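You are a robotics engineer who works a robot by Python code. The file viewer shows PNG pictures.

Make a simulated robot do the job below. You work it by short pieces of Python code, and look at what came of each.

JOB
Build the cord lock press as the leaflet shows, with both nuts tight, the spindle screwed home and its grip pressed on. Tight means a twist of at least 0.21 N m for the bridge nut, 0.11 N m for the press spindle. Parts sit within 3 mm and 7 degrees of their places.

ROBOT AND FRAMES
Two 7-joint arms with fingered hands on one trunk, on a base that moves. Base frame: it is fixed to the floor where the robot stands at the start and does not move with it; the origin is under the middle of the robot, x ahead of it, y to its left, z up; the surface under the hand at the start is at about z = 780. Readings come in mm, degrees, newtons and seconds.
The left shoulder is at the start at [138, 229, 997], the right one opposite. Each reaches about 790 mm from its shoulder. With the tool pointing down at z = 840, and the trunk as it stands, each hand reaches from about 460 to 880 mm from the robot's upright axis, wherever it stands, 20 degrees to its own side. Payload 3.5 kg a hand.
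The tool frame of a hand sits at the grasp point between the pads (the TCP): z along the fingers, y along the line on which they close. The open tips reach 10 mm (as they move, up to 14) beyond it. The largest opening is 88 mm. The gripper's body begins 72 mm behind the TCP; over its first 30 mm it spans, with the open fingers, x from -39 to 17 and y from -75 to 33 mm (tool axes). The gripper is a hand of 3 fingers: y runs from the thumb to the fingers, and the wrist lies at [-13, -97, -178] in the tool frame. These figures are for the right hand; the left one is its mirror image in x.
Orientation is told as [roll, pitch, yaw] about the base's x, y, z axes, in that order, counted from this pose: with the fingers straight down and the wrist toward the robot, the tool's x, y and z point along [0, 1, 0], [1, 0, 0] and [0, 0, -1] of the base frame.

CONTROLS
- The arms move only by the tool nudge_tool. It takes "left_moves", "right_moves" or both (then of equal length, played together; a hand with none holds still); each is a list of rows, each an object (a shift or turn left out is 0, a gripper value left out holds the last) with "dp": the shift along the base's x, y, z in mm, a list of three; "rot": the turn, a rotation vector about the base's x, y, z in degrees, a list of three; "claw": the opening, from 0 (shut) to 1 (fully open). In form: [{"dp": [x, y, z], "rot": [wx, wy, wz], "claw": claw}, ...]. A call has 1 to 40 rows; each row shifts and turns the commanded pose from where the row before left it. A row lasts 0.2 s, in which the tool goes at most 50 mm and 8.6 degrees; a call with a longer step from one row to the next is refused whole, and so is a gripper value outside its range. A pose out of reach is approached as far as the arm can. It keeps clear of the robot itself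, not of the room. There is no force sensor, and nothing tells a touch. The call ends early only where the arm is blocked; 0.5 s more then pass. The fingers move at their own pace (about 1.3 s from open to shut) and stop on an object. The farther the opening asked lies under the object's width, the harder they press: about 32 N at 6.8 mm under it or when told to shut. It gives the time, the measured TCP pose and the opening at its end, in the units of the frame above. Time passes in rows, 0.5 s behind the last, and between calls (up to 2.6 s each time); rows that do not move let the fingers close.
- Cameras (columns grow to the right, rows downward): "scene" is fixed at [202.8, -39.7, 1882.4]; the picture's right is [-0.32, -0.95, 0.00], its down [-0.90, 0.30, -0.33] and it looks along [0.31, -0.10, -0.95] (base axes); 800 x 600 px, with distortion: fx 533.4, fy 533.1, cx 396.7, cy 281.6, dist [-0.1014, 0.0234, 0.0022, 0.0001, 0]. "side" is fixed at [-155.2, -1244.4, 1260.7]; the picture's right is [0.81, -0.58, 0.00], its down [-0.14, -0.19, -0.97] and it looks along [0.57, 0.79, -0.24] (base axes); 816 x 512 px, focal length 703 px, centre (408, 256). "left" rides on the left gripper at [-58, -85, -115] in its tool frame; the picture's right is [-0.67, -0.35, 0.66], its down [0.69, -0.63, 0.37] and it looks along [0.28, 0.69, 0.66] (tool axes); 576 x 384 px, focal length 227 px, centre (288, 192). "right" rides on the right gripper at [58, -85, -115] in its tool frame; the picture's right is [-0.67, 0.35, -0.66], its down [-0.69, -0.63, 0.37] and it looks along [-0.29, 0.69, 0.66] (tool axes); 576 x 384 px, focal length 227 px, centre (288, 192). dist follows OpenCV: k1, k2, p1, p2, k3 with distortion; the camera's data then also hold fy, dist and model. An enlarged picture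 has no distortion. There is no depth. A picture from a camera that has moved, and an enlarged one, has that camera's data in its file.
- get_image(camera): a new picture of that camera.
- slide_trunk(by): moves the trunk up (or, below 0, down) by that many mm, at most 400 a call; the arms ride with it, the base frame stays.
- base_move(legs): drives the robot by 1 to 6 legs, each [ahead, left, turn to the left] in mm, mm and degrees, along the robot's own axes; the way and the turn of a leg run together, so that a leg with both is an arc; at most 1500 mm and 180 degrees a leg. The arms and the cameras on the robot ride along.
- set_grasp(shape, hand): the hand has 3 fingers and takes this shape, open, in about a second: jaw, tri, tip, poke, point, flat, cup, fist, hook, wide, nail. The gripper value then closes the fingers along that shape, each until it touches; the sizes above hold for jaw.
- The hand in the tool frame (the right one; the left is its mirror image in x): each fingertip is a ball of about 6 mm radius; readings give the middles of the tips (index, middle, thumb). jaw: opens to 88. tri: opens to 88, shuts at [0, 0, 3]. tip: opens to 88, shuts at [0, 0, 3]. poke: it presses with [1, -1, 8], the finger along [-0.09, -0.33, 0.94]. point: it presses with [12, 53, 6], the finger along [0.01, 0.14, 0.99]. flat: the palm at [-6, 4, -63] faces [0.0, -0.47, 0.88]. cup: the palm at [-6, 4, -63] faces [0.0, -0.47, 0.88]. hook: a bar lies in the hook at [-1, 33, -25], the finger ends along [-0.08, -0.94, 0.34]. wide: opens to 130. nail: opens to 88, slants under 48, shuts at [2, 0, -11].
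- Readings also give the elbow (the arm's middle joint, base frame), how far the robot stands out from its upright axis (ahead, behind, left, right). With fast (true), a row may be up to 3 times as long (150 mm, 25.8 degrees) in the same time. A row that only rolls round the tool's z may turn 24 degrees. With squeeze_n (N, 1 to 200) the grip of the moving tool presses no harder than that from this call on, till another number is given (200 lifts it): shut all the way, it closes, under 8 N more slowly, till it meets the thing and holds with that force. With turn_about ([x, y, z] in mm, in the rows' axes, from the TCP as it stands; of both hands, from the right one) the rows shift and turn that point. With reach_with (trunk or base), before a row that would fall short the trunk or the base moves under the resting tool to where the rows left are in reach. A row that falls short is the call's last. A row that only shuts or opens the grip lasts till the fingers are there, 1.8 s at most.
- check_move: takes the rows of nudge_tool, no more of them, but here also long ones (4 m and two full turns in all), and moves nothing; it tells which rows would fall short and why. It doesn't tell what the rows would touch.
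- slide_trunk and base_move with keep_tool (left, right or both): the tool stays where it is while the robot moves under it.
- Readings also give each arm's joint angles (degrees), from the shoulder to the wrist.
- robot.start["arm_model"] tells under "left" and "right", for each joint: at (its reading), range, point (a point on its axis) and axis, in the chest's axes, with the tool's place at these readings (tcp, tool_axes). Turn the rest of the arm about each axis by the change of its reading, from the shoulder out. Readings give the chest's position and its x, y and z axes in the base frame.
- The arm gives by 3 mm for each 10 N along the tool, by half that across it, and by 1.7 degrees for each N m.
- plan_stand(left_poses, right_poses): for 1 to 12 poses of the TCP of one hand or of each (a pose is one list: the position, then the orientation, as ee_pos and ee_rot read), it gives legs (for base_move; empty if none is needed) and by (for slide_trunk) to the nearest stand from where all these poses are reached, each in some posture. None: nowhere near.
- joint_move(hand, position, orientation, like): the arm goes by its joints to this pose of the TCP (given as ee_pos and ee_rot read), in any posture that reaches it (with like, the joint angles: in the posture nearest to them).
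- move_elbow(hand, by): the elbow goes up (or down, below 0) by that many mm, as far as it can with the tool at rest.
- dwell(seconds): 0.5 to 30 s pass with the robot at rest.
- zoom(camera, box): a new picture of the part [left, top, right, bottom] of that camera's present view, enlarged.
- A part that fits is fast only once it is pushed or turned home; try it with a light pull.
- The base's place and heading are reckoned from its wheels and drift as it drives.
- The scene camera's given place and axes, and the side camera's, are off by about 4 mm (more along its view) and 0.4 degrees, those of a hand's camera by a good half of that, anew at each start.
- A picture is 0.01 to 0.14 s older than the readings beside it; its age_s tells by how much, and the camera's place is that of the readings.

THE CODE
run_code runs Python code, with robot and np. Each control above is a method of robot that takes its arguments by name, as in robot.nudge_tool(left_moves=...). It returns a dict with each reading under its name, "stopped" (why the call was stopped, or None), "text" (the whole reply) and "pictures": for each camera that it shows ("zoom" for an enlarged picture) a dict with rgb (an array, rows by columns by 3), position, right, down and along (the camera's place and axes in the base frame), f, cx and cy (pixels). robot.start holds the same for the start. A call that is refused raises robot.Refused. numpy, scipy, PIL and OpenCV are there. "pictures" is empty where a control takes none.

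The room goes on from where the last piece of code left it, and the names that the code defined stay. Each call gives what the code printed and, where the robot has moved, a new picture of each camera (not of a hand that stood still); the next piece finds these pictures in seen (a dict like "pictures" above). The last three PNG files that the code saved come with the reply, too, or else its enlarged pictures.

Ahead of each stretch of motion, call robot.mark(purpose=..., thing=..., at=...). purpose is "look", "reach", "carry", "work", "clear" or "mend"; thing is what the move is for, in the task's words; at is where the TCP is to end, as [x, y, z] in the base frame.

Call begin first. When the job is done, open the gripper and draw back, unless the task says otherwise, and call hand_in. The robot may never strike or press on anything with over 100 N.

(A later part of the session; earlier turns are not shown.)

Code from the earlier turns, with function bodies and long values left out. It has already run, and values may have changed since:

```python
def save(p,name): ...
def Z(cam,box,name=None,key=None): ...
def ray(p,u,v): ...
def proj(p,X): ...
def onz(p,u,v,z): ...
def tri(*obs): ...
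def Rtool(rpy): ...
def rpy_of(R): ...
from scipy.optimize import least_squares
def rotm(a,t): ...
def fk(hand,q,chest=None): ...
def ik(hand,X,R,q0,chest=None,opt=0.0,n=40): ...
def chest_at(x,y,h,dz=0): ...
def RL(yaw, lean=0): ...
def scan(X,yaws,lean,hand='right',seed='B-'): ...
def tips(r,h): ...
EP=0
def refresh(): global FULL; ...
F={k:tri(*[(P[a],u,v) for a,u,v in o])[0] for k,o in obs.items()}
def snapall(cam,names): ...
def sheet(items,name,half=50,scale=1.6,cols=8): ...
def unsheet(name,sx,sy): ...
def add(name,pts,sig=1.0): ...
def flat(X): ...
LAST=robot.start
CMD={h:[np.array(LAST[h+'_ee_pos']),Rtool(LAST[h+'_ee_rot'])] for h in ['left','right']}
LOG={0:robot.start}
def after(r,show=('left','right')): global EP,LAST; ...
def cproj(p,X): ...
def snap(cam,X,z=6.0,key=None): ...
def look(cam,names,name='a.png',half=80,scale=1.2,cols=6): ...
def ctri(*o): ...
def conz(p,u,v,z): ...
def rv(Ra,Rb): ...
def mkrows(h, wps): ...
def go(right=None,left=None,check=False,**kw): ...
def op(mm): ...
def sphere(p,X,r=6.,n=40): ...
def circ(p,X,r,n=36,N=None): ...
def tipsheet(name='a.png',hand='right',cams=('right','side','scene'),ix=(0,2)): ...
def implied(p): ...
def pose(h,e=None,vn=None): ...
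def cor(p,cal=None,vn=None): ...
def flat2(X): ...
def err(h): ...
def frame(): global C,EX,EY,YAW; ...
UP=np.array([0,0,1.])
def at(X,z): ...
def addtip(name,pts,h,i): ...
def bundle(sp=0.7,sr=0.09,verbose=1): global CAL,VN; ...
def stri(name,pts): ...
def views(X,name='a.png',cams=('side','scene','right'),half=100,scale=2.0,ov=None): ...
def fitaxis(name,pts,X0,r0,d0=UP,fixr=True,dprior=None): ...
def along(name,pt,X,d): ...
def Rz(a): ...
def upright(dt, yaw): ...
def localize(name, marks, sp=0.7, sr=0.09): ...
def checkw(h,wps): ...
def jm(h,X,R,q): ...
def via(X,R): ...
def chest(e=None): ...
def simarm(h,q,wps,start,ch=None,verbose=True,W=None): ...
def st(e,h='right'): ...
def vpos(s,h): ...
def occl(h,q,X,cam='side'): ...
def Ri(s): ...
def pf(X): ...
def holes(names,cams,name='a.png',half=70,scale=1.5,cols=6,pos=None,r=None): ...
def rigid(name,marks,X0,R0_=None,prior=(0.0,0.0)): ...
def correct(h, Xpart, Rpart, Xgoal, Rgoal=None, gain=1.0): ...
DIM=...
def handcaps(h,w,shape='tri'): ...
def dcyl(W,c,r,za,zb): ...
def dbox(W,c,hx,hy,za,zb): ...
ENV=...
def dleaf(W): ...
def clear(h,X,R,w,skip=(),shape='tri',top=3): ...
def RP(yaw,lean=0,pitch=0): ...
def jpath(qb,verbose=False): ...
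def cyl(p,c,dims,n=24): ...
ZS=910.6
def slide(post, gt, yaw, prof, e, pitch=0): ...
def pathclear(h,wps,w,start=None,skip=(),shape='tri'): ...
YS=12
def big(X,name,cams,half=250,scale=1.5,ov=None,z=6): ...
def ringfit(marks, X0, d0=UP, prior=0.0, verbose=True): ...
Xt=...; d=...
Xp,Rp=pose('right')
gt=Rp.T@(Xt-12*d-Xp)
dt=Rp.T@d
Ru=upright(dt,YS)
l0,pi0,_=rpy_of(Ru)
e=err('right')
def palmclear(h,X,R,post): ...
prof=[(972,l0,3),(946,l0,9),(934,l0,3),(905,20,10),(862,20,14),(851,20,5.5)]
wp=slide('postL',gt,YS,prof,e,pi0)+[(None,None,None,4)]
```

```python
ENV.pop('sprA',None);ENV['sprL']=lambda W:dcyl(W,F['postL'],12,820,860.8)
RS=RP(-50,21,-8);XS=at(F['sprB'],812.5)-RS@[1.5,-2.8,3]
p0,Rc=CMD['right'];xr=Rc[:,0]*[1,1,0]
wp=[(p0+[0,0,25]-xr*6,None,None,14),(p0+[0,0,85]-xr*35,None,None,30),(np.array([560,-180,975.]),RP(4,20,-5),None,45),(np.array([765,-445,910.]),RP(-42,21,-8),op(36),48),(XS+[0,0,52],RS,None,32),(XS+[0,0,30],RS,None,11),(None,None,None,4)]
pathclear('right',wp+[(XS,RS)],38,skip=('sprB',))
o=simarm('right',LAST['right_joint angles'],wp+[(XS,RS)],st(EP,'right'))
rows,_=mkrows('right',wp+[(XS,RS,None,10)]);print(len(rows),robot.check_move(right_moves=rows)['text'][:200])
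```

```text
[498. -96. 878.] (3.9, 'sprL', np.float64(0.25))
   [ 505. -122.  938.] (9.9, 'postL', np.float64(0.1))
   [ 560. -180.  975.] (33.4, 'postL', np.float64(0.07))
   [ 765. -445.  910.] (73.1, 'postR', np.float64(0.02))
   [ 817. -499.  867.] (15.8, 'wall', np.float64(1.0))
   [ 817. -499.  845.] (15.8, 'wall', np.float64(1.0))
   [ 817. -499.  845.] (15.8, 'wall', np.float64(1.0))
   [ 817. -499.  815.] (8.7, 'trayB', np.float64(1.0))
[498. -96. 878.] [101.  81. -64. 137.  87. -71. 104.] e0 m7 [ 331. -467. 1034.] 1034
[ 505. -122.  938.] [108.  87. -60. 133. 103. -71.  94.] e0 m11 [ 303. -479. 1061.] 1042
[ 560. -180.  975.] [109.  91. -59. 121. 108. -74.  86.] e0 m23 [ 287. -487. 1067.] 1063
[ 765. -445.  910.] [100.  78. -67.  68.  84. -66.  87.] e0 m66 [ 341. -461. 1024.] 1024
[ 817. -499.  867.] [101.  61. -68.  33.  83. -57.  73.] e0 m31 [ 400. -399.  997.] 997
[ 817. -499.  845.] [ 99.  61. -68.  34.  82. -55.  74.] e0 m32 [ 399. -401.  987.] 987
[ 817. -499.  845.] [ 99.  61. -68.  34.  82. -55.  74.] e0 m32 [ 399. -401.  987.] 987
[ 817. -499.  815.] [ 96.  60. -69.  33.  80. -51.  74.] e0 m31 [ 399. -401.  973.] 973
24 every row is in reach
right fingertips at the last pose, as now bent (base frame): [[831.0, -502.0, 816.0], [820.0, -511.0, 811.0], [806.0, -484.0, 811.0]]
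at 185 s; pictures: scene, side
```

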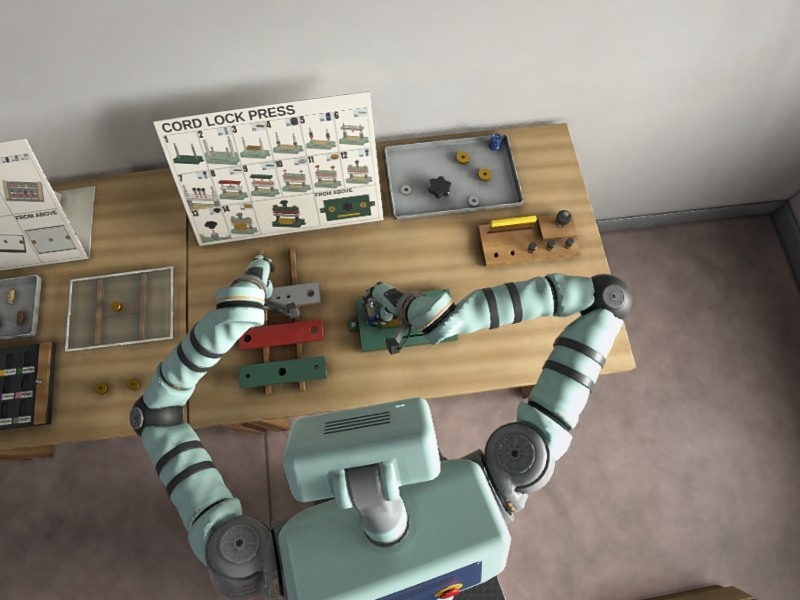

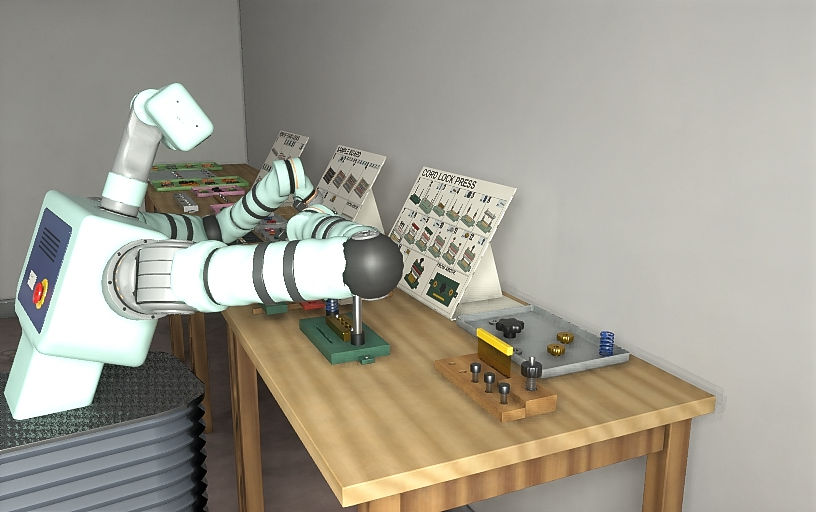

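```python
robot.mark(purpose='clear',thing='first spring',at=[float(a) for a in wp[1][0]])
r=go(right=[(None,None,op(40),4)])
robot.mark(purpose='reach',thing='second spring',at=[float(a) for a in XS])
G=XS-[0,0,0.4]
r=go(right=wp[:5]+[(G+[0,0,26],RS,None,13),(G+[0,0,6],RS,None,10),(G,RS,None,3),(None,None,None,4)])
if np.linalg.norm(err('right'))<2 and not r['stopped']: r=go(right=[(None,None,0.0,4)],squeeze_n=8)
views(F['sprB']-[0,0,15],'a.png',('side','scene','right'),half=200,scale=1.3,ov=lambda p:cyl(p,F['sprB'],DIM['spr'])+[sphere(p,t) for t in tips(LAST,'right')])
print(tips(LAST,'right')-F['sprB'])
```

```text
EP 66 t 186.3 stopped None
right [496.8 -89.4 853.1] [20.  -3.8 12. ] err [-0.06  0.8   0.03] [-0.04  0.19  0.  ] w 38.8 
   tips [[7.4, 25.5, 3.1], [-6.6, 25.5, 4.1], [-0.1, -27.4, 1.7]] q [98.1, 78.4, -65.2, 138.2, 80.2, -70.5, 107.6]
EP 67 t 192.5 stopped None
right [ 817.4 -497.5  815.8] [ 21.1  -7.7 -49.8] err [0.56 1.57 1.07] [0.29 0.12 0.21] w 37.2 
   tips [[7.0, 24.4, 3.8], [-6.5, 23.6, 2.7], [0.6, -24.9, 2.4]] q [96.5, 61.8, -69.6, 36.1, 80.5, -52.1, 76.1]
EP 68 t 193.8 stopped None
right [ 817.3 -497.7  815.9] [ 21.1  -7.7 -49.8] err [0.46 1.37 1.17] [0.29 0.12 0.21] w 20.1 
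   tips [[7.1, 15.7, 3.0], [-7.1, 11.7, 3.5], [0.6, -19.5, 2.2]] q [96.5, 61.8, -69.5, 36.1, 80.6, -52.1, 76.0]
[[ 16.088  -9.036  -6.993]
 [  4.03  -15.014 -13.057]
 [-11.141  13.345 -13.289]]
at 194 s; pictures: scene, right, side, a.png
```

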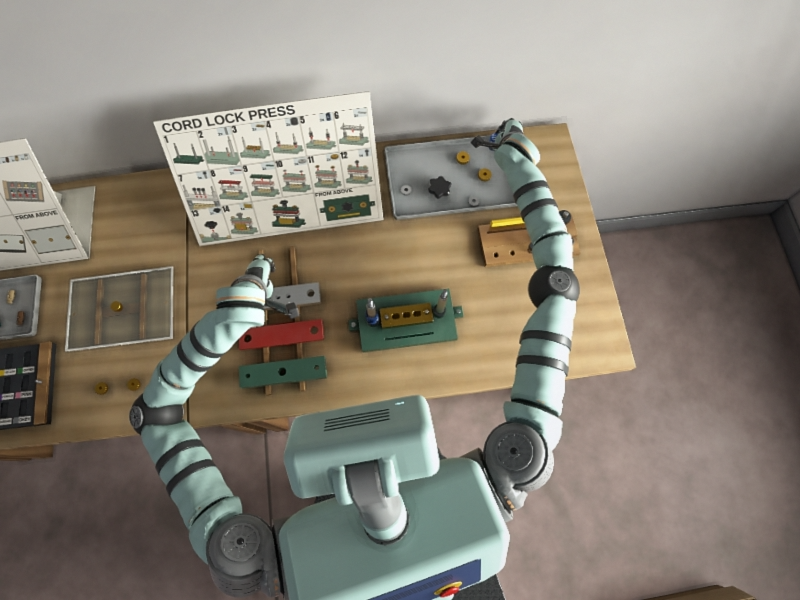

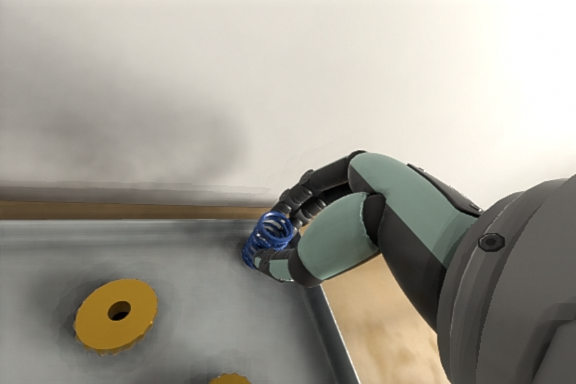

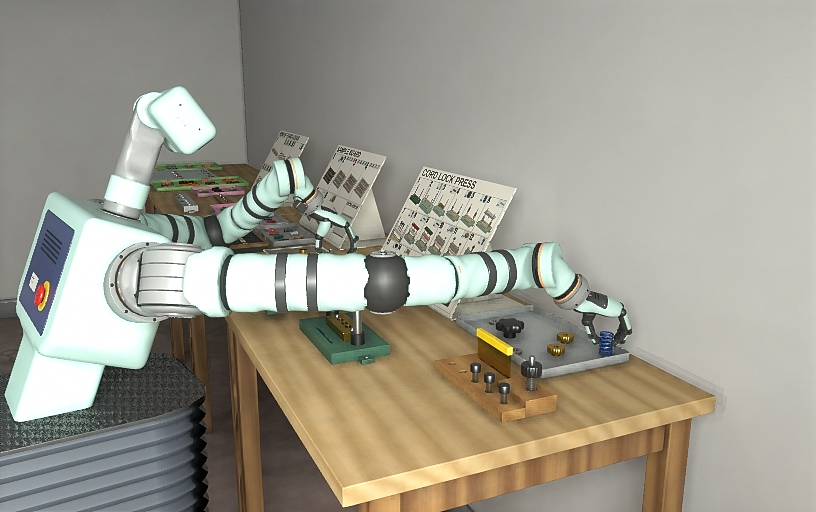

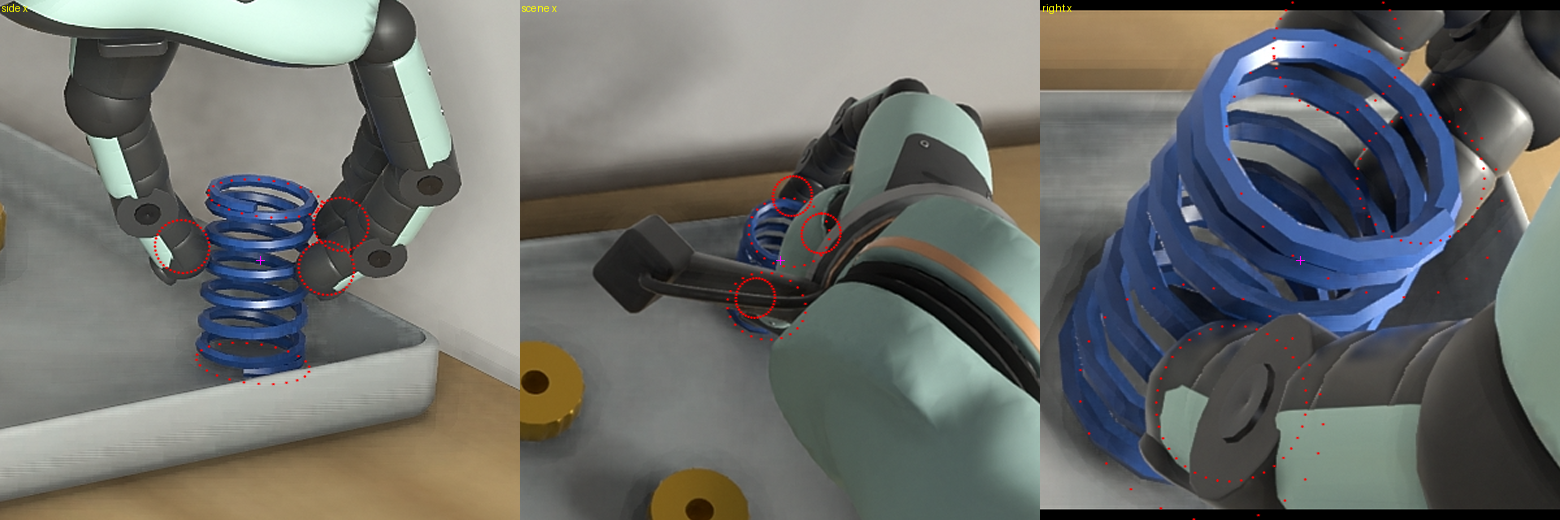

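```python
Xt,rs_=stri('a.png',[(262,195),(1325,146)]);print(Xt-F['sprB'],rs_)
Xp,Rp=pose('right');gt=Rp.T@(Xt-[0,0,12]-Xp);dt=Rp.T@UP;print(gt,dt)
dt=dt+[-0.02,-0.04,0];dt/=np.linalg.norm(dt);gt=gt+[0.3,0.5,0]
YS=18;Ru=upright(dt,YS);H=at(F['postR'],944.6+4+28)-Ru@gt
p0=CMD['right'][0]
wp=[(p0+[0,0,10],None,None,5),(p0+[-8,0,45],None,None,20),(np.array([730,-440,930.]),upright(dt,-32),None,40),(H+[40,-35,16],upright(dt,YS-5),None,45),(H+[8,-7,8],Ru,None,22),(H,Ru,None,7),(None,None,None,4)]
pathclear('right',wp,20,skip=('sprB',))
o=simarm('right',LAST['right_joint angles'],wp[:-1]+slide('postR',gt,YS,prof,np.zeros(3),-5),st(EP,'right'),verbose=False);print(o[-1][0].round(),occl('right',o[5][0],at(F['postR'],950)))
robot.mark(purpose='carry',thing='second spring',at=[float(a) for a in at(F['postR'],853)])
r=go(right=wp)
Xp,Rp=pose('right');Xs=Xp+Rp@(gt+12*dt);print(Xs-F['postR'])
big(at(F['postR'],968),'a.png',('right',),half=220,scale=2,z=4.5)
big(at(F['postR'],962),'b.png',('scene','side'),half=130,scale=3,ov=lambda p:cyl(p,at(F['postR'],Xs[2]),DIM['spr'])+[circ(p,at(F['postR'],ZS),8),circ(p,at(F['postR'],944.6),4)])
```

```text
[ 2.645  2.703 -0.592] [0.17, 0.17]
[ 3.443 -2.534  5.002] [ 0.357  0.134 -0.925]
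   [ 817. -499.  825.] (14.5, 'trayB', np.float64(0.5))
   [ 809. -499.  860.] (20.5, 'wall', np.float64(0.2))
   [ 730. -440.  930.] (30.8, 'wall', np.float64(0.05))
   [ 510. -264.  996.] (59.2, 'postR', np.float64(1.0))
   [ 478. -236.  988.] (34.0, 'postR', np.float64(1.0))
   [ 470. -229.  980.] (26.0, 'postR', np.float64(1.0))
   [ 470. -229.  980.] (26.0, 'postR', np.float64(1.0))
[ 90. 115. -67. 139. 104. -37.  51.] 95.0
EP 69 t 198.2 stopped None
right [ 467.8 -226.7  981.6] [20.3 -5.2 18.1] err [-1.94  2.05  1.4 ] [0.19 0.33 0.13] w 17.1 
   tips [[7.3, 14.7, 4.0], [-7.9, 11.1, 3.0], [0.9, -16.0, 1.6]] q [106.0, 113.8, -57.5, 130.6, 131.7, -61.6, 52.8]
[-1.898  2.016 45.65 ]
at 198 s; pictures: scene, right, side, a.png, b.png
```

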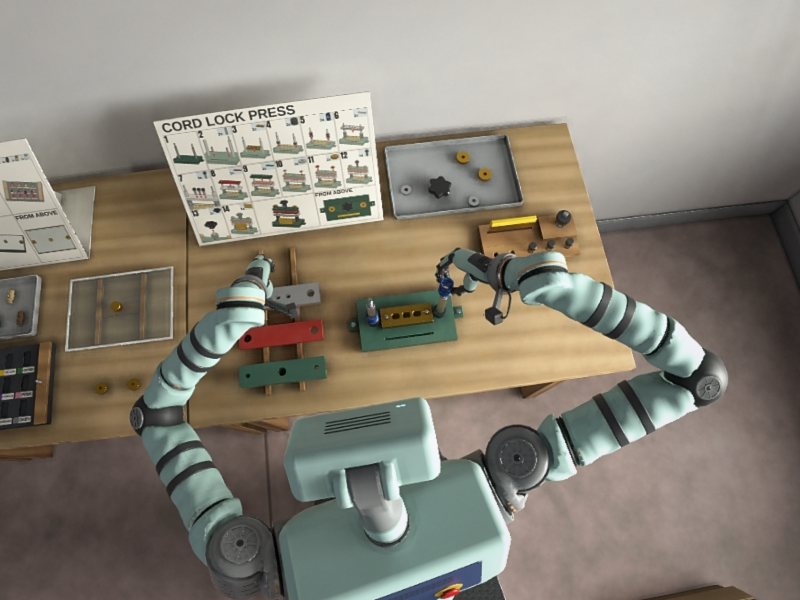

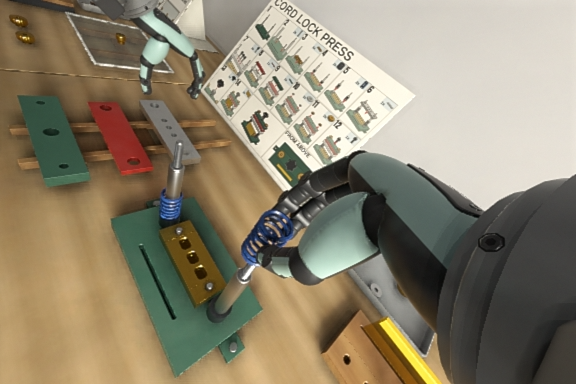

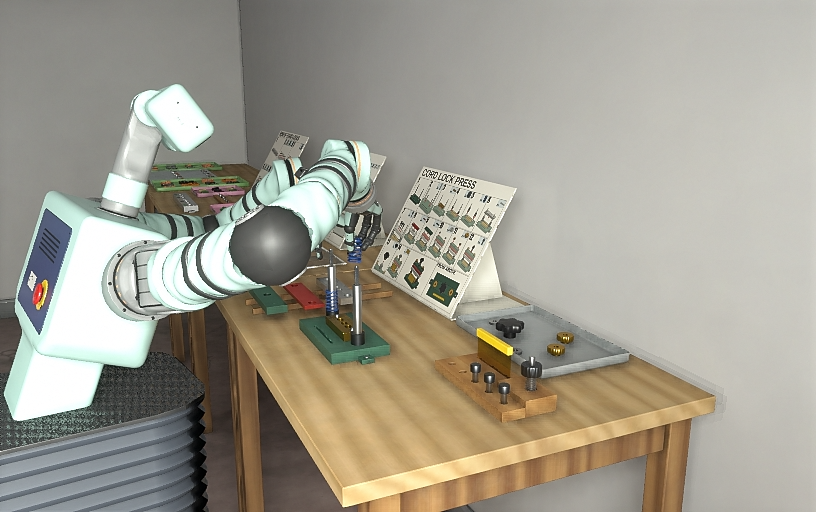

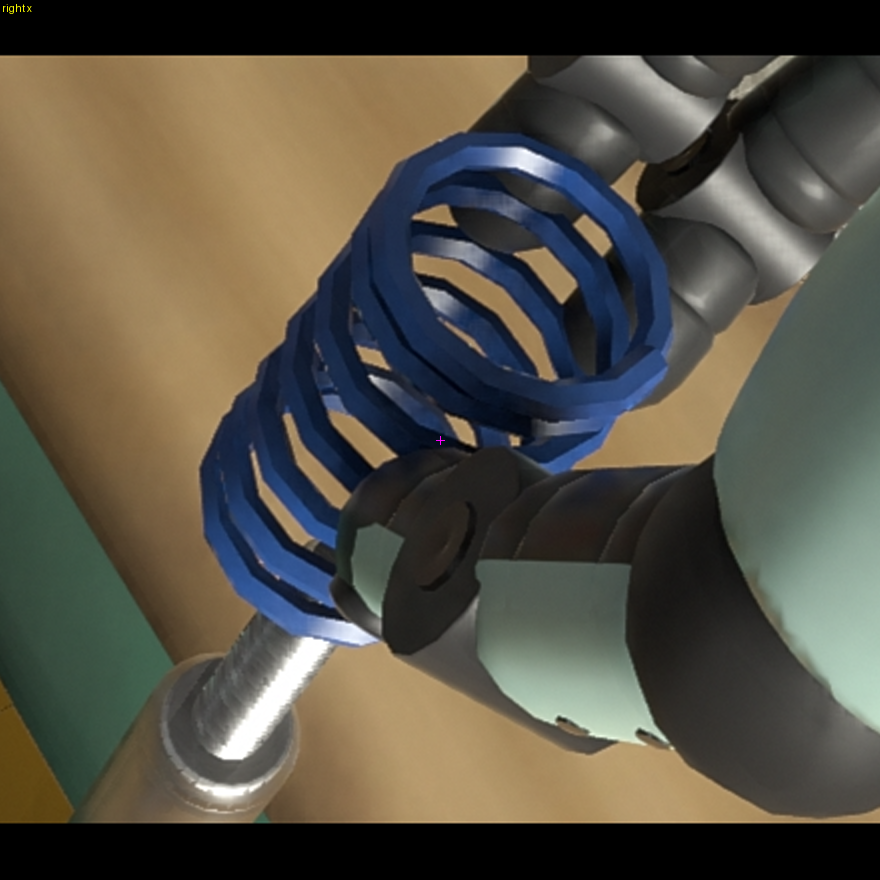

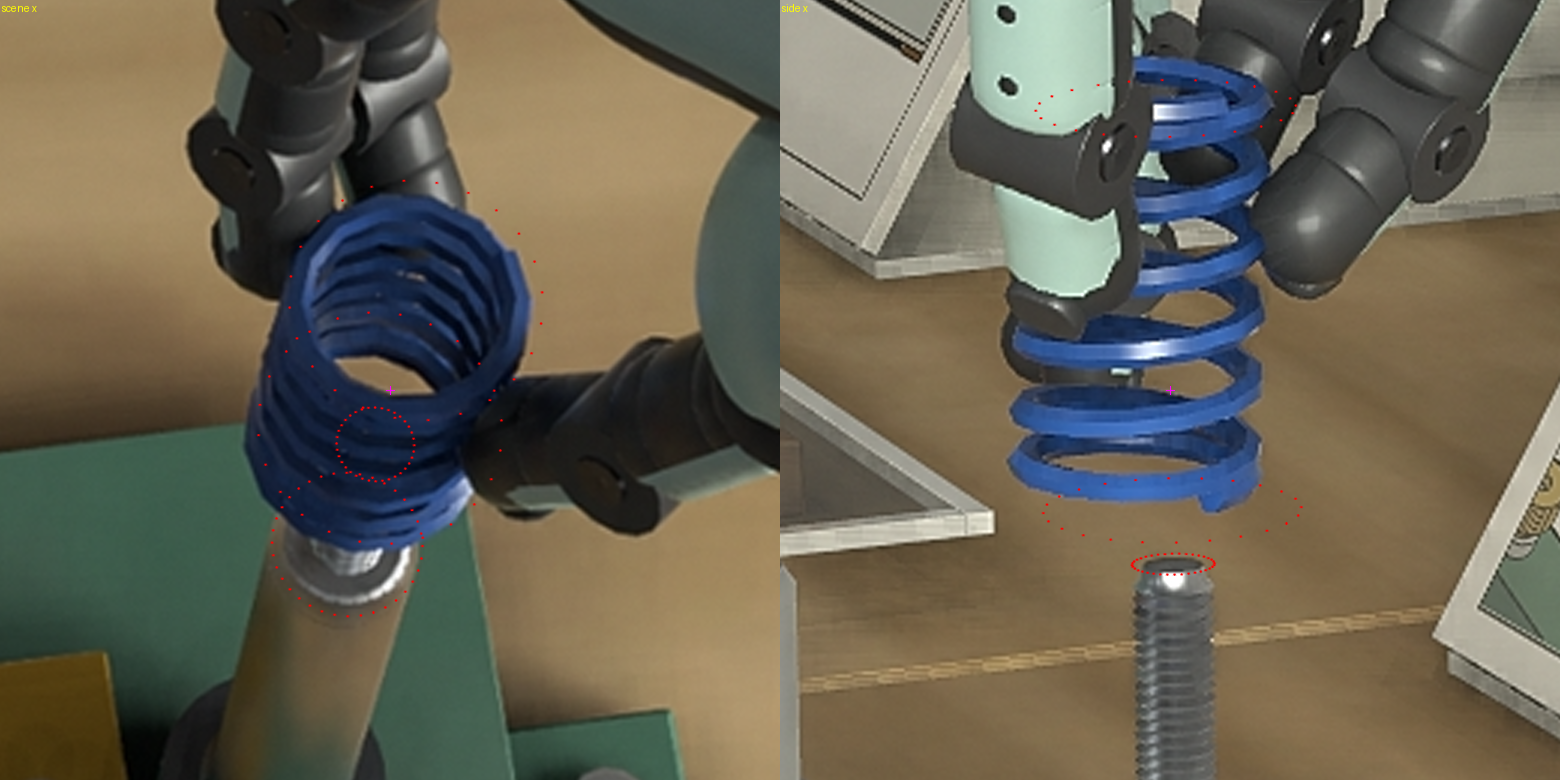

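```python
Xt,d=ringfit([('a.png',519,272,-1,0),('b.png',411,306,-1,0),('b.png',1136,466,-38,0),('b.png',1141,290,-20,0),('a.png',200,475,-38.5,12),('a.png',232,585,-38.5,12),('a.png',297,636,-38.5,12),('a.png',360,646,-38.5,12),('b.png',245,430,-38.5,12),('b.png',290,522,-38.5,12),('b.png',385,549,-38.5,12),('b.png',465,505,-38.5,12)],at(F['postR'],990))
print(Xt-F['postR'],Xt-40*d-F['postR'])
print([conz(*unsheet(n,a,b)[:3],ZS)-F['postR'] for n,a,b in (('a.png',229,726),('b.png',347,540))])
print(LAST['text'][:900])
```

```text
X [ 465.38 -222.72  992.1 ] d [ 0.021 -0.036  0.999] tilt 2.4 res [ 0.69  0.32 -0.59  0.52  0.21 -0.07  0.11 -0.38  0.25 -0.03 -0.08 -0.29 -0.   -0.38 -0.27  0.3 ]
[-1.124  1.588 47.715] [-1.982  3.033  7.75 ]
[array([ -0.197,   0.122, -33.787]), array([  0.457,  -0.158, -33.787])]
t: 198.2
left_ee_pos: [606.3, 91.0, 882.4]
left_ee_rot: [0.0, 0.2, -11.2]
left_grip_width: 58.8
left_shape: tri
left_fingertips: [[-7.2, 35.7, 3.1], [7.3, 35.6, 3.7], [0.0, -35.2, 2.0]]
left_joint angles: [85.9, 43.1, -32.1, 108.0, 95.4, -128.5, 95.8]
left_elbow: [417.4, 345.8, 908.0]
right_ee_pos: [467.8, -226.7, 981.6]
right_ee_rot: [20.3, -5.2, 18.1]
right_grip_width: 17.1
right_shape: tri
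right_fingertips: [[7.3, 14.7, 4.0], [-7.9, 11.1, 3.0], [0.9, -16.0, 1.6]]
right_joint angles: [106.0, 113.8, -57.5, 130.6, 131.7, -61.6, 52.8]
right_elbow: [166.7, -518.8, 1079.1]
right joints allow a turn about the tool's z of: [80.0, -40.0]
trunk travel left (down, up): [-74.0, 380.0]
robot x, y, heading: [1.7, 0.5, -0.0]
stands out: [667.0, 244.0, 417.0, 593.0]
chest position: [86.2, -1.2, 978.9]
chest axes: [[0.9277, 0.0003, -0.3733], [0.0, 1.0, 0.0009], [0.3733, -0.0008, 0.9277]]
at 198 s; pictures: none, as the robot has not moved
```

```python
Xp,Rp=pose('right');gt=Rp.T@(Xt-12*d-Xp);dt=Rp.T@d;Ru=upright(dt,YS);l0,pi0,_=rpy_of(Ru);print(gt,dt,l0,pi0)
e=err('right')*0.6
wp=slide('postR',gt,YS,[(975,l0,3),(948,l0,9),(943,l0,5)],e,pi0)+[(None,None,None,4)]
r=go(right=wp)
Xp,Rp=pose('right');Xs=Xp+Rp@(gt+12*dt);print(Xs-F['postR'])
big(at(F['postR'],928),'b.png',('scene','side'),half=130,scale=3,ov=lambda p:cyl(p,at(F['postR'],Xs[2]),DIM['spr'])+[circ(p,at(F['postR'],ZS),8),circ(p,at(F['postR'],944.6),4)])
```

```text
[ 4.241 -1.301  3.035] [ 0.306  0.1   -0.947] 17.93918927375959 -5.720379312596451
EP 70 t 200.6 stopped None
right [ 469.1 -229.9  945.1] [18.  -5.7 17.9] err [-0.84 -0.36  0.99] [ 0.05  0.04 -0.09] w 17.3 
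   tips [[7.1, 14.0, 3.1], [-7.3, 11.4, 2.6], [1.8, -16.0, 2.6]] q [101.8, 114.8, -59.9, 134.7, 122.7, -55.0, 52.6]
[-0.008 -1.226 11.016]
at 201 s; pictures: scene, right, side, b.png
```

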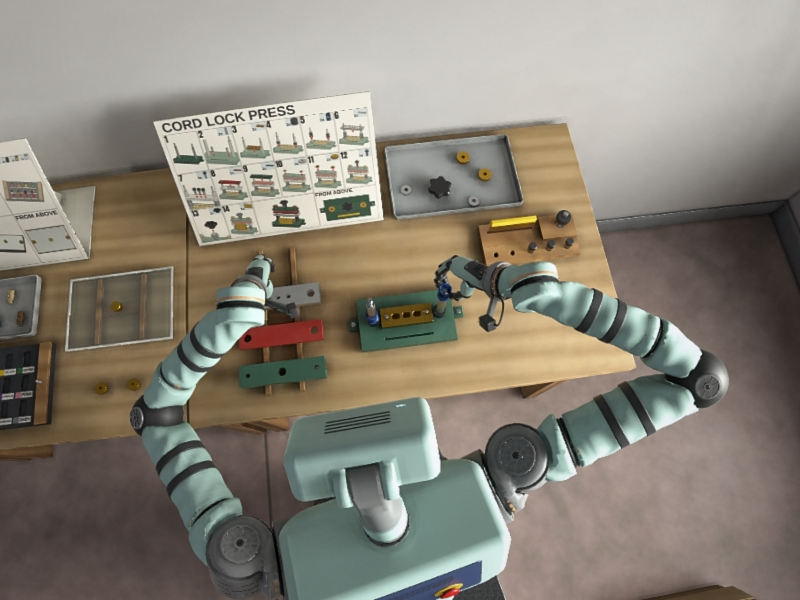

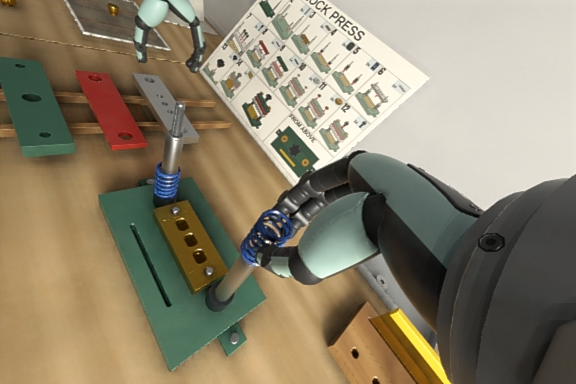

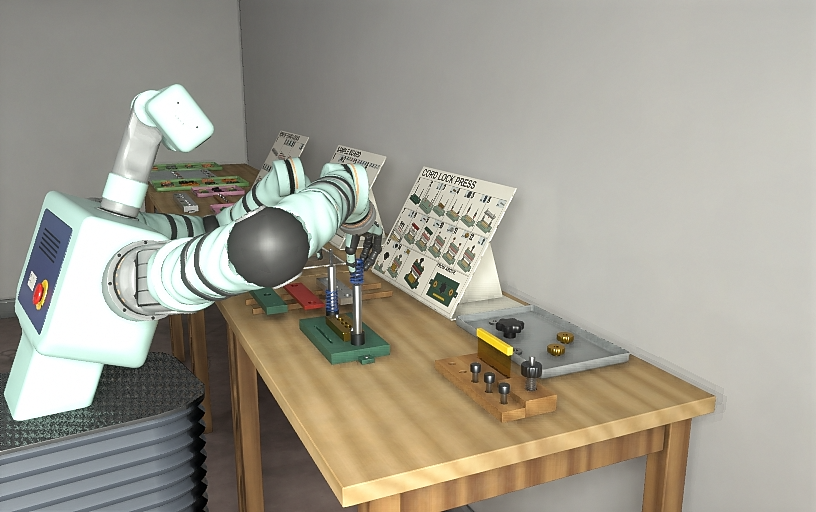

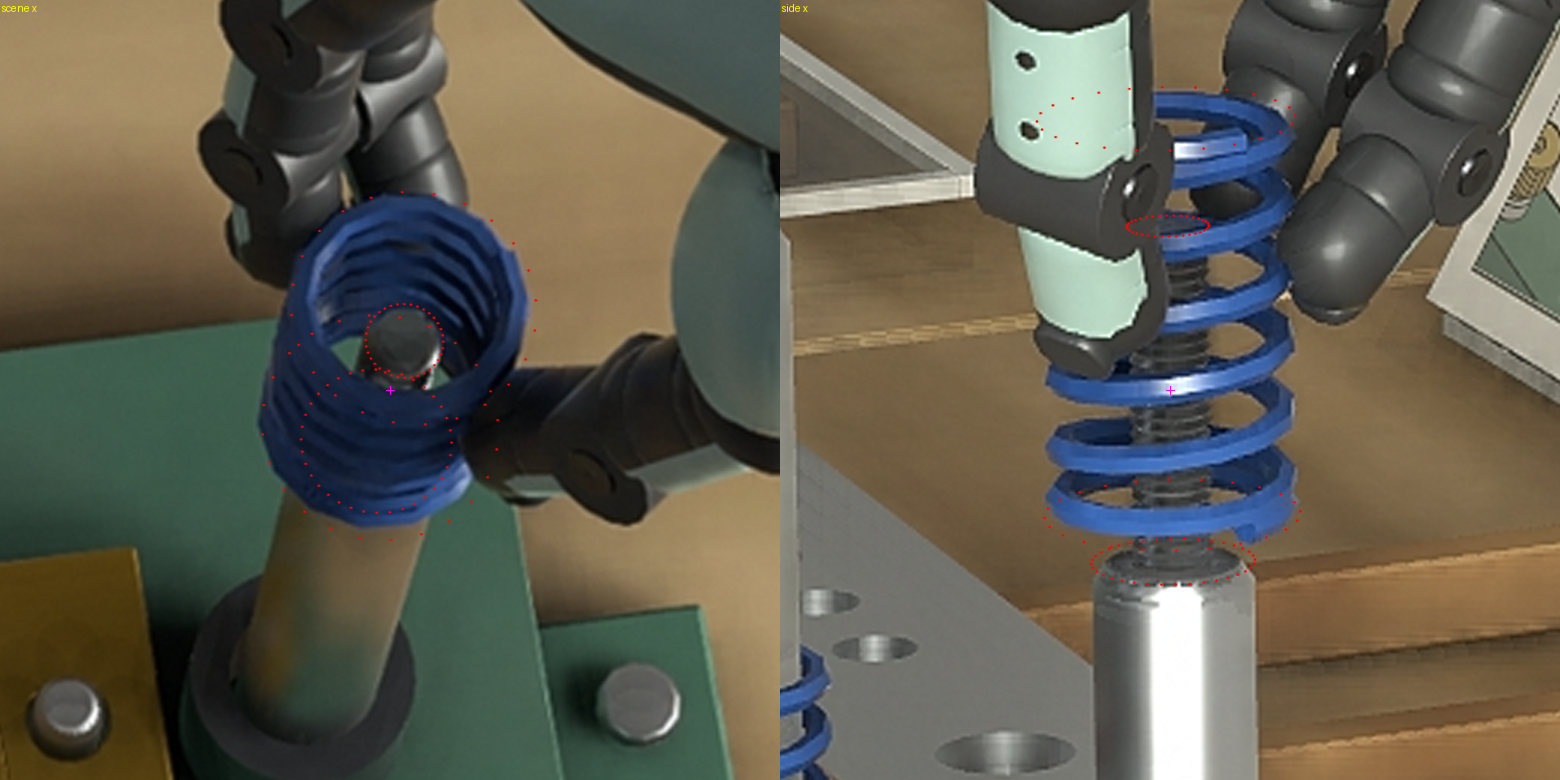

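```python
e2=e+np.array([0.4,0.4,0])
wp=slide('postR',gt,YS,[(934,l0,3),(905,20,10),(862,20,14),(851.5,20,5.5)],e2,pi0)+[(None,None,None,4)]
print([palmclear('right',w[0],w[1],'postR') for w in wp[:-1]])
r=go(right=wp)
views(at(F['postR'],845),'a.png',('side','scene','right'),half=200,scale=1.3,ov=lambda p:cyl(p,at(F['postR'],860.8),DIM['spr']))
```

```text
[np.float64(18.9), np.float64(17.3), np.float64(11.4), np.float64(9.8)]
EP 71 t 203.8 stopped None
right [ 467.9 -228.7  853.2] [20.2 -5.6 18.3] err [-1.79  1.17  0.77] [0.15 0.18 0.32] w 16.8 
   tips [[7.1, 14.0, 3.1], [-7.3, 11.4, 2.6], [0.3, -15.6, 2.2]] q [89.5, 114.3, -68.6, 139.5, 100.5, -34.9, 51.4]
at 204 s; pictures: scene, right, side, a.png
```

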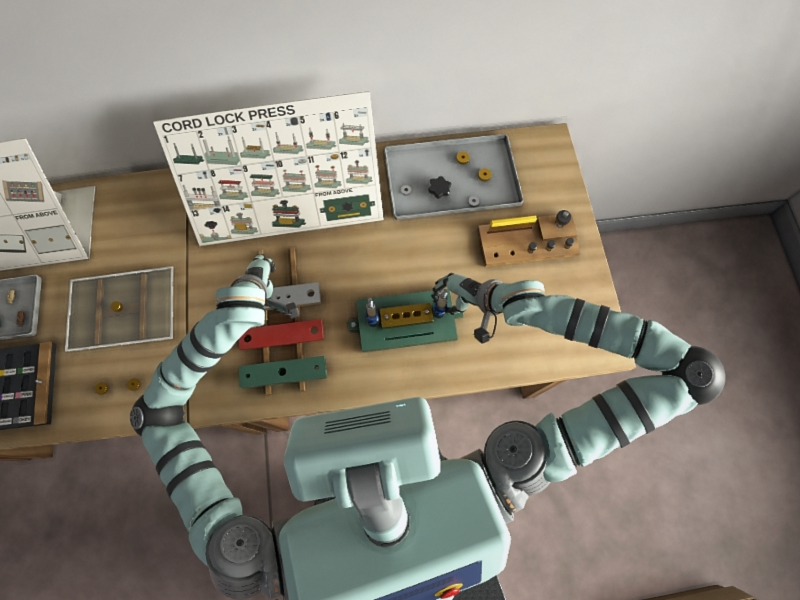

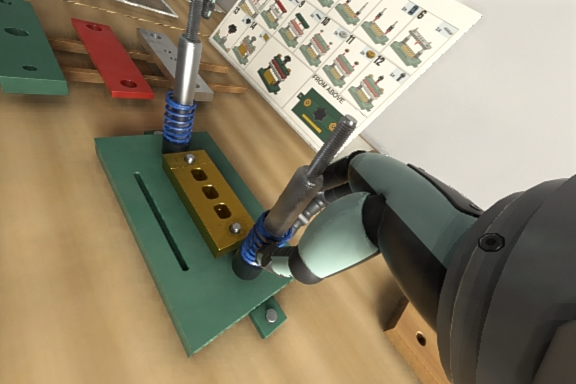

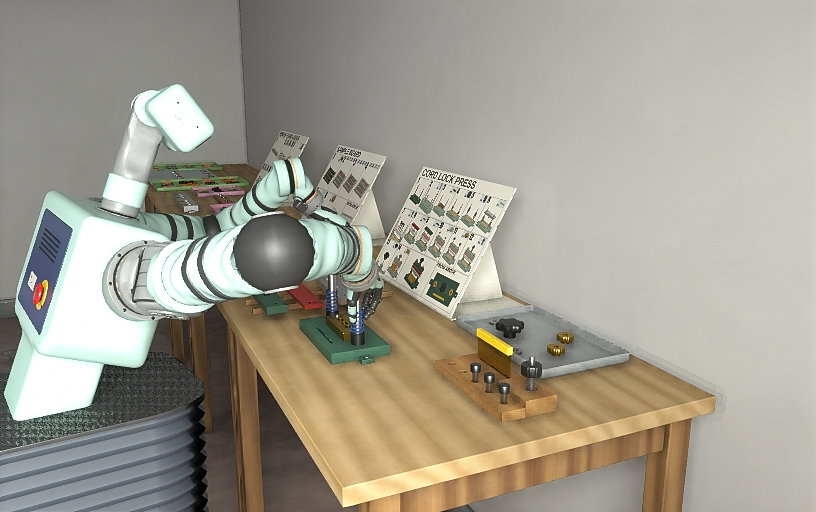

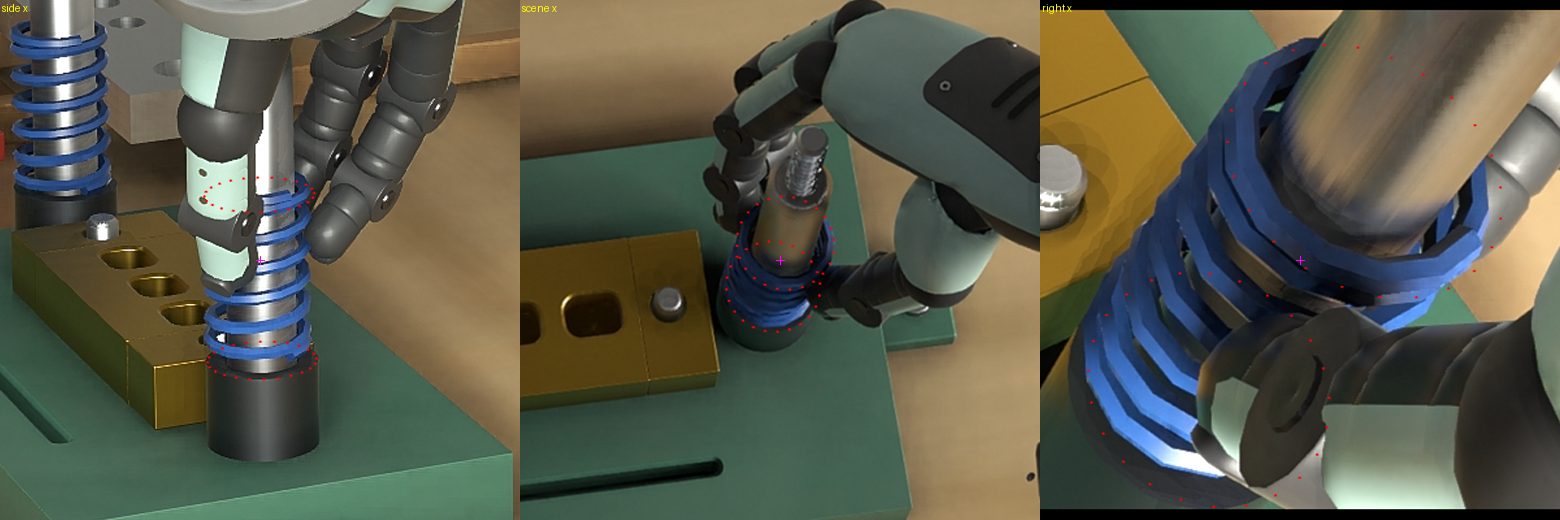

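```python
ENV.pop('sprB',None);ENV['sprR']=lambda W:dcyl(W,F['postR'],12,820,860.8)
DIM['pu']=[(0,8),(-10,8),(-10,5),(-29.1,5)]
it=[]
for c in ('side','scene'):
    for n in ('pu1','pu2','pu3'):
        p=snap(c,F[n]);it.append((p,cproj(p,F[n]-[0,0,10]),c+' '+n,cyl(p,F[n],DIM['pu'])))
sheet(it,'a.png',half=85,scale=3,cols=3)
holes(['gyL','gy1','gy2','gy3','gyR'],['left','right'],'b.png',half=90,scale=1.7,cols=5,r={'gyL':9.3,'gyR':9.3,'gy1':6,'gy2':6,'gy3':6})
print({n:F[n].round(2) for n in ('gyL','gy1','gy2','gy3','gyR','pu1','pu2','pu3')},CMD['left'])
```

```text
{'gyL': array([619.9 , 157.55, 806.8 ]), 'gy1': array([610.57, 110.46, 806.57]), 'gy2': array([606.32,  88.93, 806.51]), 'gy3': array([601.92,  67.37, 806.75]), 'gyR': array([592.49,  20.38, 806.72]), 'pu1': array([ 536.19, -464.72,  825.8 ]), 'pu2': array([ 527.95, -505.92,  825.82]), 'pu3': array([ 519.89, -546.86,  825.58])} [array([606.126,  88.98 , 880.   ]), array([[ 0.195,  0.981,  0.   ],
       [ 0.981, -0.195,  0.   ],
       [ 0.   ,  0.   , -1.   ]])]
at 204 s; pictures: a.png, b.png
```

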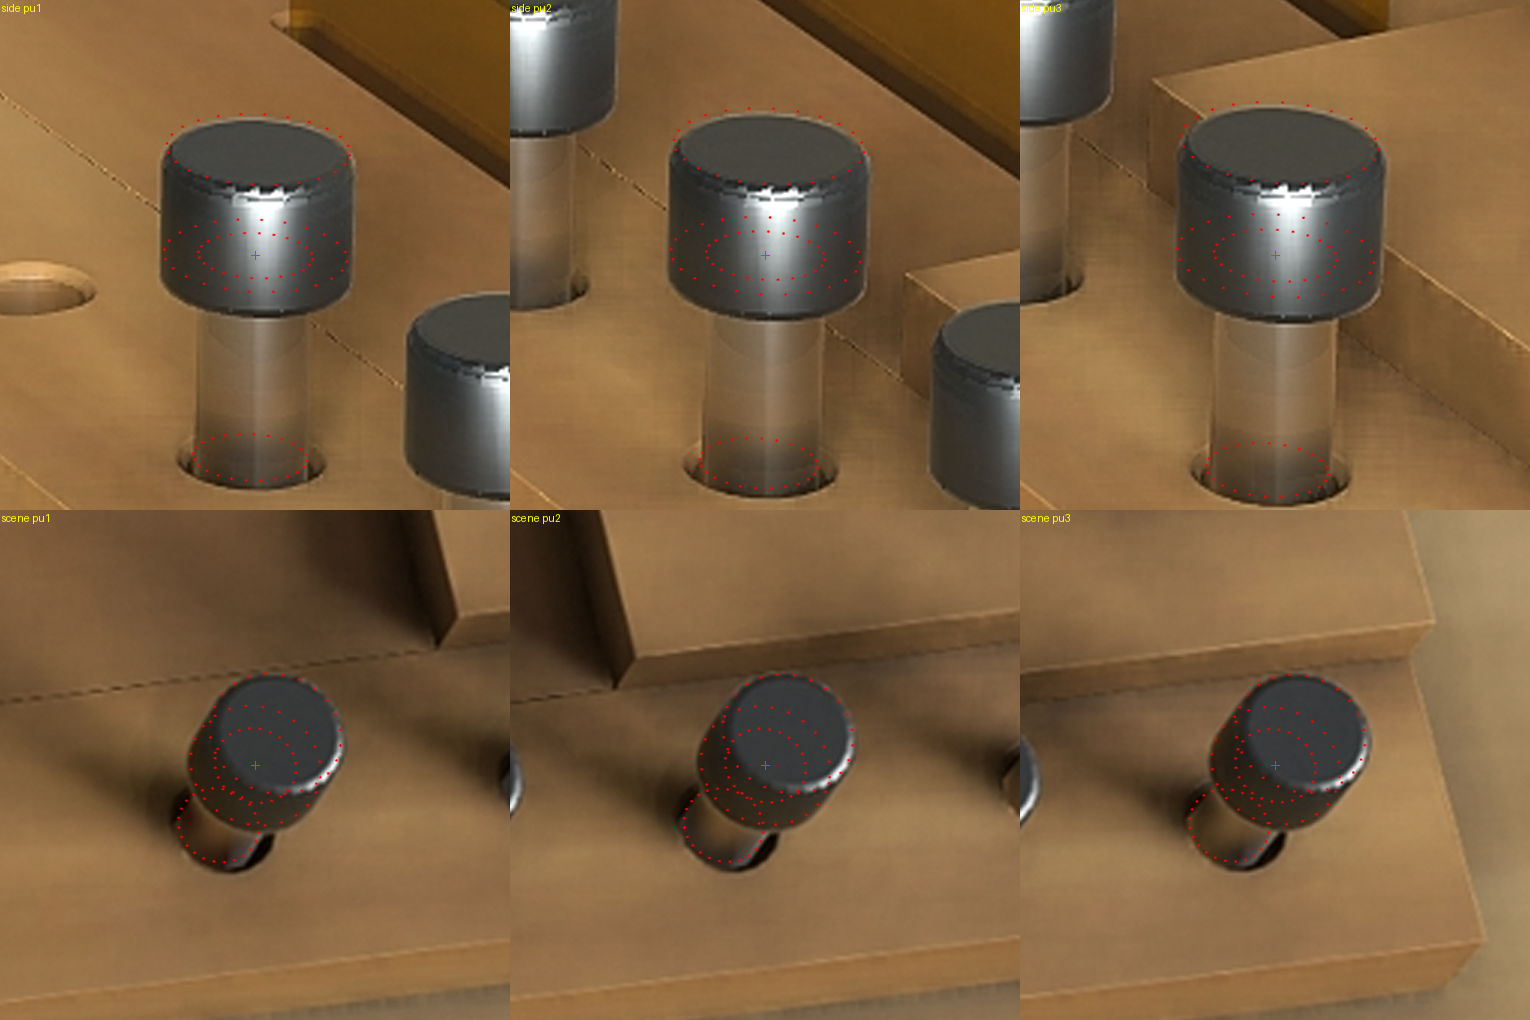

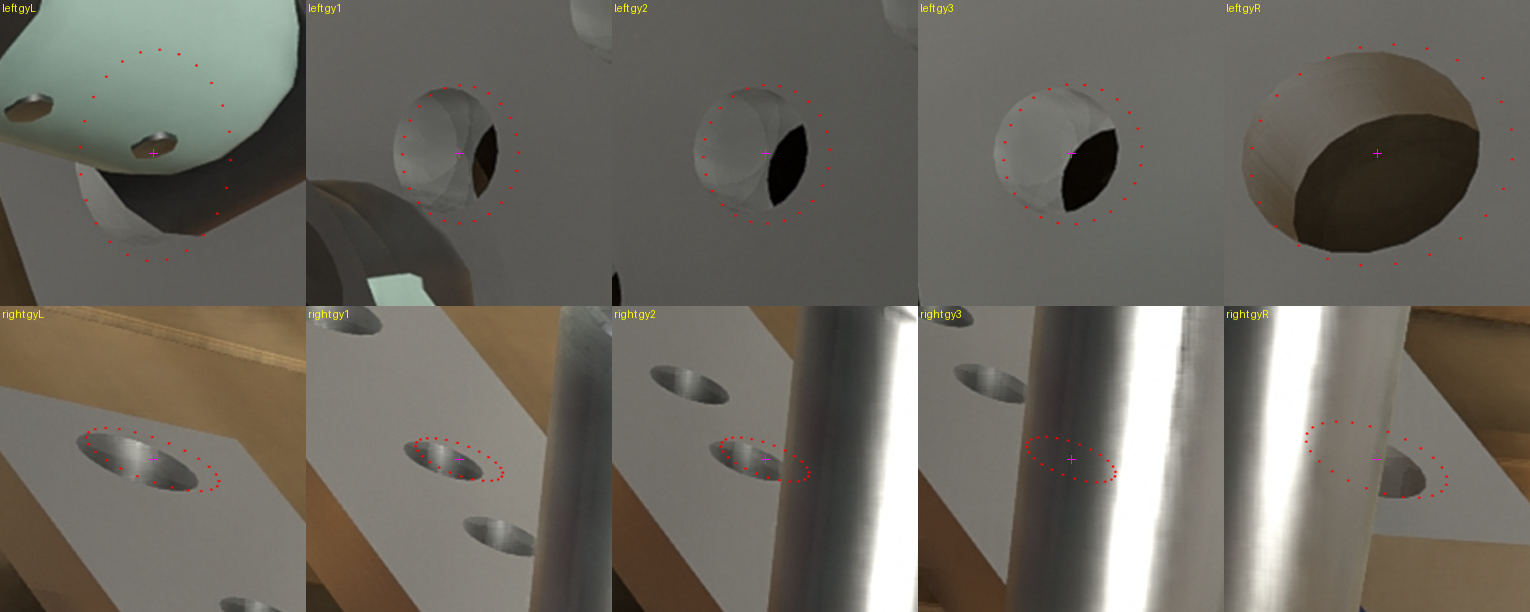

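```python
k=[x for x in LOG[EP] if 'robot' in x][0]
for e_ in range(44,EP+1): print(e_,LOG[e_][k],LOG[e_]['left_ee_pos'],LOG[e_]['chest position'],LOG[e_]['chest axes'][0])
```

```text
44 [1.7, 0.5, -0.0] [683.9, 73.9, 825.3] [85.6, -1.2, 978.6] [0.9283, 0.0004, -0.3719]
45 [1.7, 0.5, -0.0] [684.1, 73.3, 807.0] [85.7, -1.2, 978.6] [0.9282, 0.0004, -0.3721]
46 [1.7, 0.5, -0.0] [480.6, -156.7, 839.1] [86.7, -1.5, 977.3] [0.9273, 0.0008, -0.3743]
47 [1.7, 0.5, -0.0] [480.2, -156.4, 815.3] [86.5, -1.6, 977.4] [0.9274, 0.0008, -0.374]
48 [1.7, 0.5, -0.0] [606.0, 89.2, 880.9] [86.4, -0.7, 980.8] [0.9286, 0.0004, -0.3712]
49 [1.7, 0.5, -0.0] [604.4, 89.4, 882.8] [85.9, -1.2, 978.4] [0.9276, 0.0004, -0.3736]
50 [1.7, 0.5, -0.0] [604.7, 89.4, 882.5] [83.7, -2.0, 983.9] [0.931, 0.0004, -0.365]
51 [1.7, 0.5, -0.0] [606.0, 90.7, 881.8] [87.6, -1.2, 978.4] [0.9271, 0.0002, -0.3747]
52 [1.7, 0.5, -0.0] [606.1, 90.7, 881.6] [87.9, -1.1, 978.3] [0.927, 0.0001, -0.375]
53 [1.7, 0.5, -0.0] [606.0, 90.9, 881.7] [87.3, -0.0, 975.3] [0.9264, 0.0001, -0.3765]
54 [1.7, 0.5, -0.0] [606.1, 90.7, 881.6] [87.4, -0.2, 975.2] [0.9264, 0.0001, -0.3766]
55 [1.7, 0.5, -0.0] [605.9, 90.7, 881.7] [87.2, -0.2, 975.3] [0.9265, 0.0001, -0.3763]
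56 [1.7, 0.5, -0.0] [605.9, 90.2, 881.8] [87.3, -2.0, 978.0] [0.9268, 0.0004, -0.3757]
57 [1.7, 0.5, -0.0] [606.4, 89.5, 880.2] [87.4, -2.1, 977.9] [0.9267, 0.0004, -0.3758]
58 [1.7, 0.5, -0.0] [606.4, 89.6, 880.1] [87.3, -2.0, 977.9] [0.9267, 0.0004, -0.3758]
59 [1.7, 0.5, -0.0] [606.4, 89.7, 880.2] [85.4, -0.9, 976.1] [0.9275, 0.0003, -0.3738]
60 [1.7, 0.5, -0.0] [606.3, 89.4, 880.4] [85.3, -1.2, 976.1] [0.9276, 0.0004, -0.3736]
61 [1.7, 0.5, -0.0] [606.3, 89.7, 880.3] [85.3, -0.9, 976.1] [0.9276, 0.0003, -0.3737]
62 [1.7, 0.5, -0.0] [606.4, 90.0, 880.3] [87.2, -1.0, 975.9] [0.9261, 0.0002, -0.3772]
63 [1.7, 0.5, -0.0] [606.4, 90.0, 880.1] [87.2, -1.0, 975.9] [0.9261, 0.0002, -0.3773]
64 [1.7, 0.5, -0.0] [606.3, 90.0, 880.3] [84.1, -0.1, 982.0] [0.93, 0.0002, -0.3677]
65 [1.7, 0.5, -0.0] [606.4, 90.0, 880.2] [87.0, -1.3, 979.4] [0.9284, 0.0002, -0.3716]
66 [1.7, 0.5, -0.0] [606.4, 91.4, 882.3] [86.9, -1.2, 979.4] [0.9285, 0.0002, -0.3715]
67 [1.7, 0.5, -0.0] [606.4, 90.9, 882.4] [89.1, -0.2, 975.3] [0.9257, 0.0004, -0.3783]
68 [1.7, 0.5, -0.0] [606.5, 91.0, 882.2] [89.1, -0.1, 975.3] [0.9257, 0.0003, -0.3783]
69 [1.7, 0.5, -0.0] [606.3, 91.0, 882.4] [86.2, -1.2, 978.9] [0.9277, 0.0003, -0.3733]
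70 [1.7, 0.5, -0.0] [606.5, 91.0, 882.2] [86.4, -1.3, 978.8] [0.9276, 0.0003, -0.3735]
71 [1.7, 0.5, -0.0] [606.4, 91.0, 882.3] [86.4, -1.2, 978.9] [0.9277, 0.0003, -0.3734]
at 204 s; pictures: none, as the robot has not moved
```

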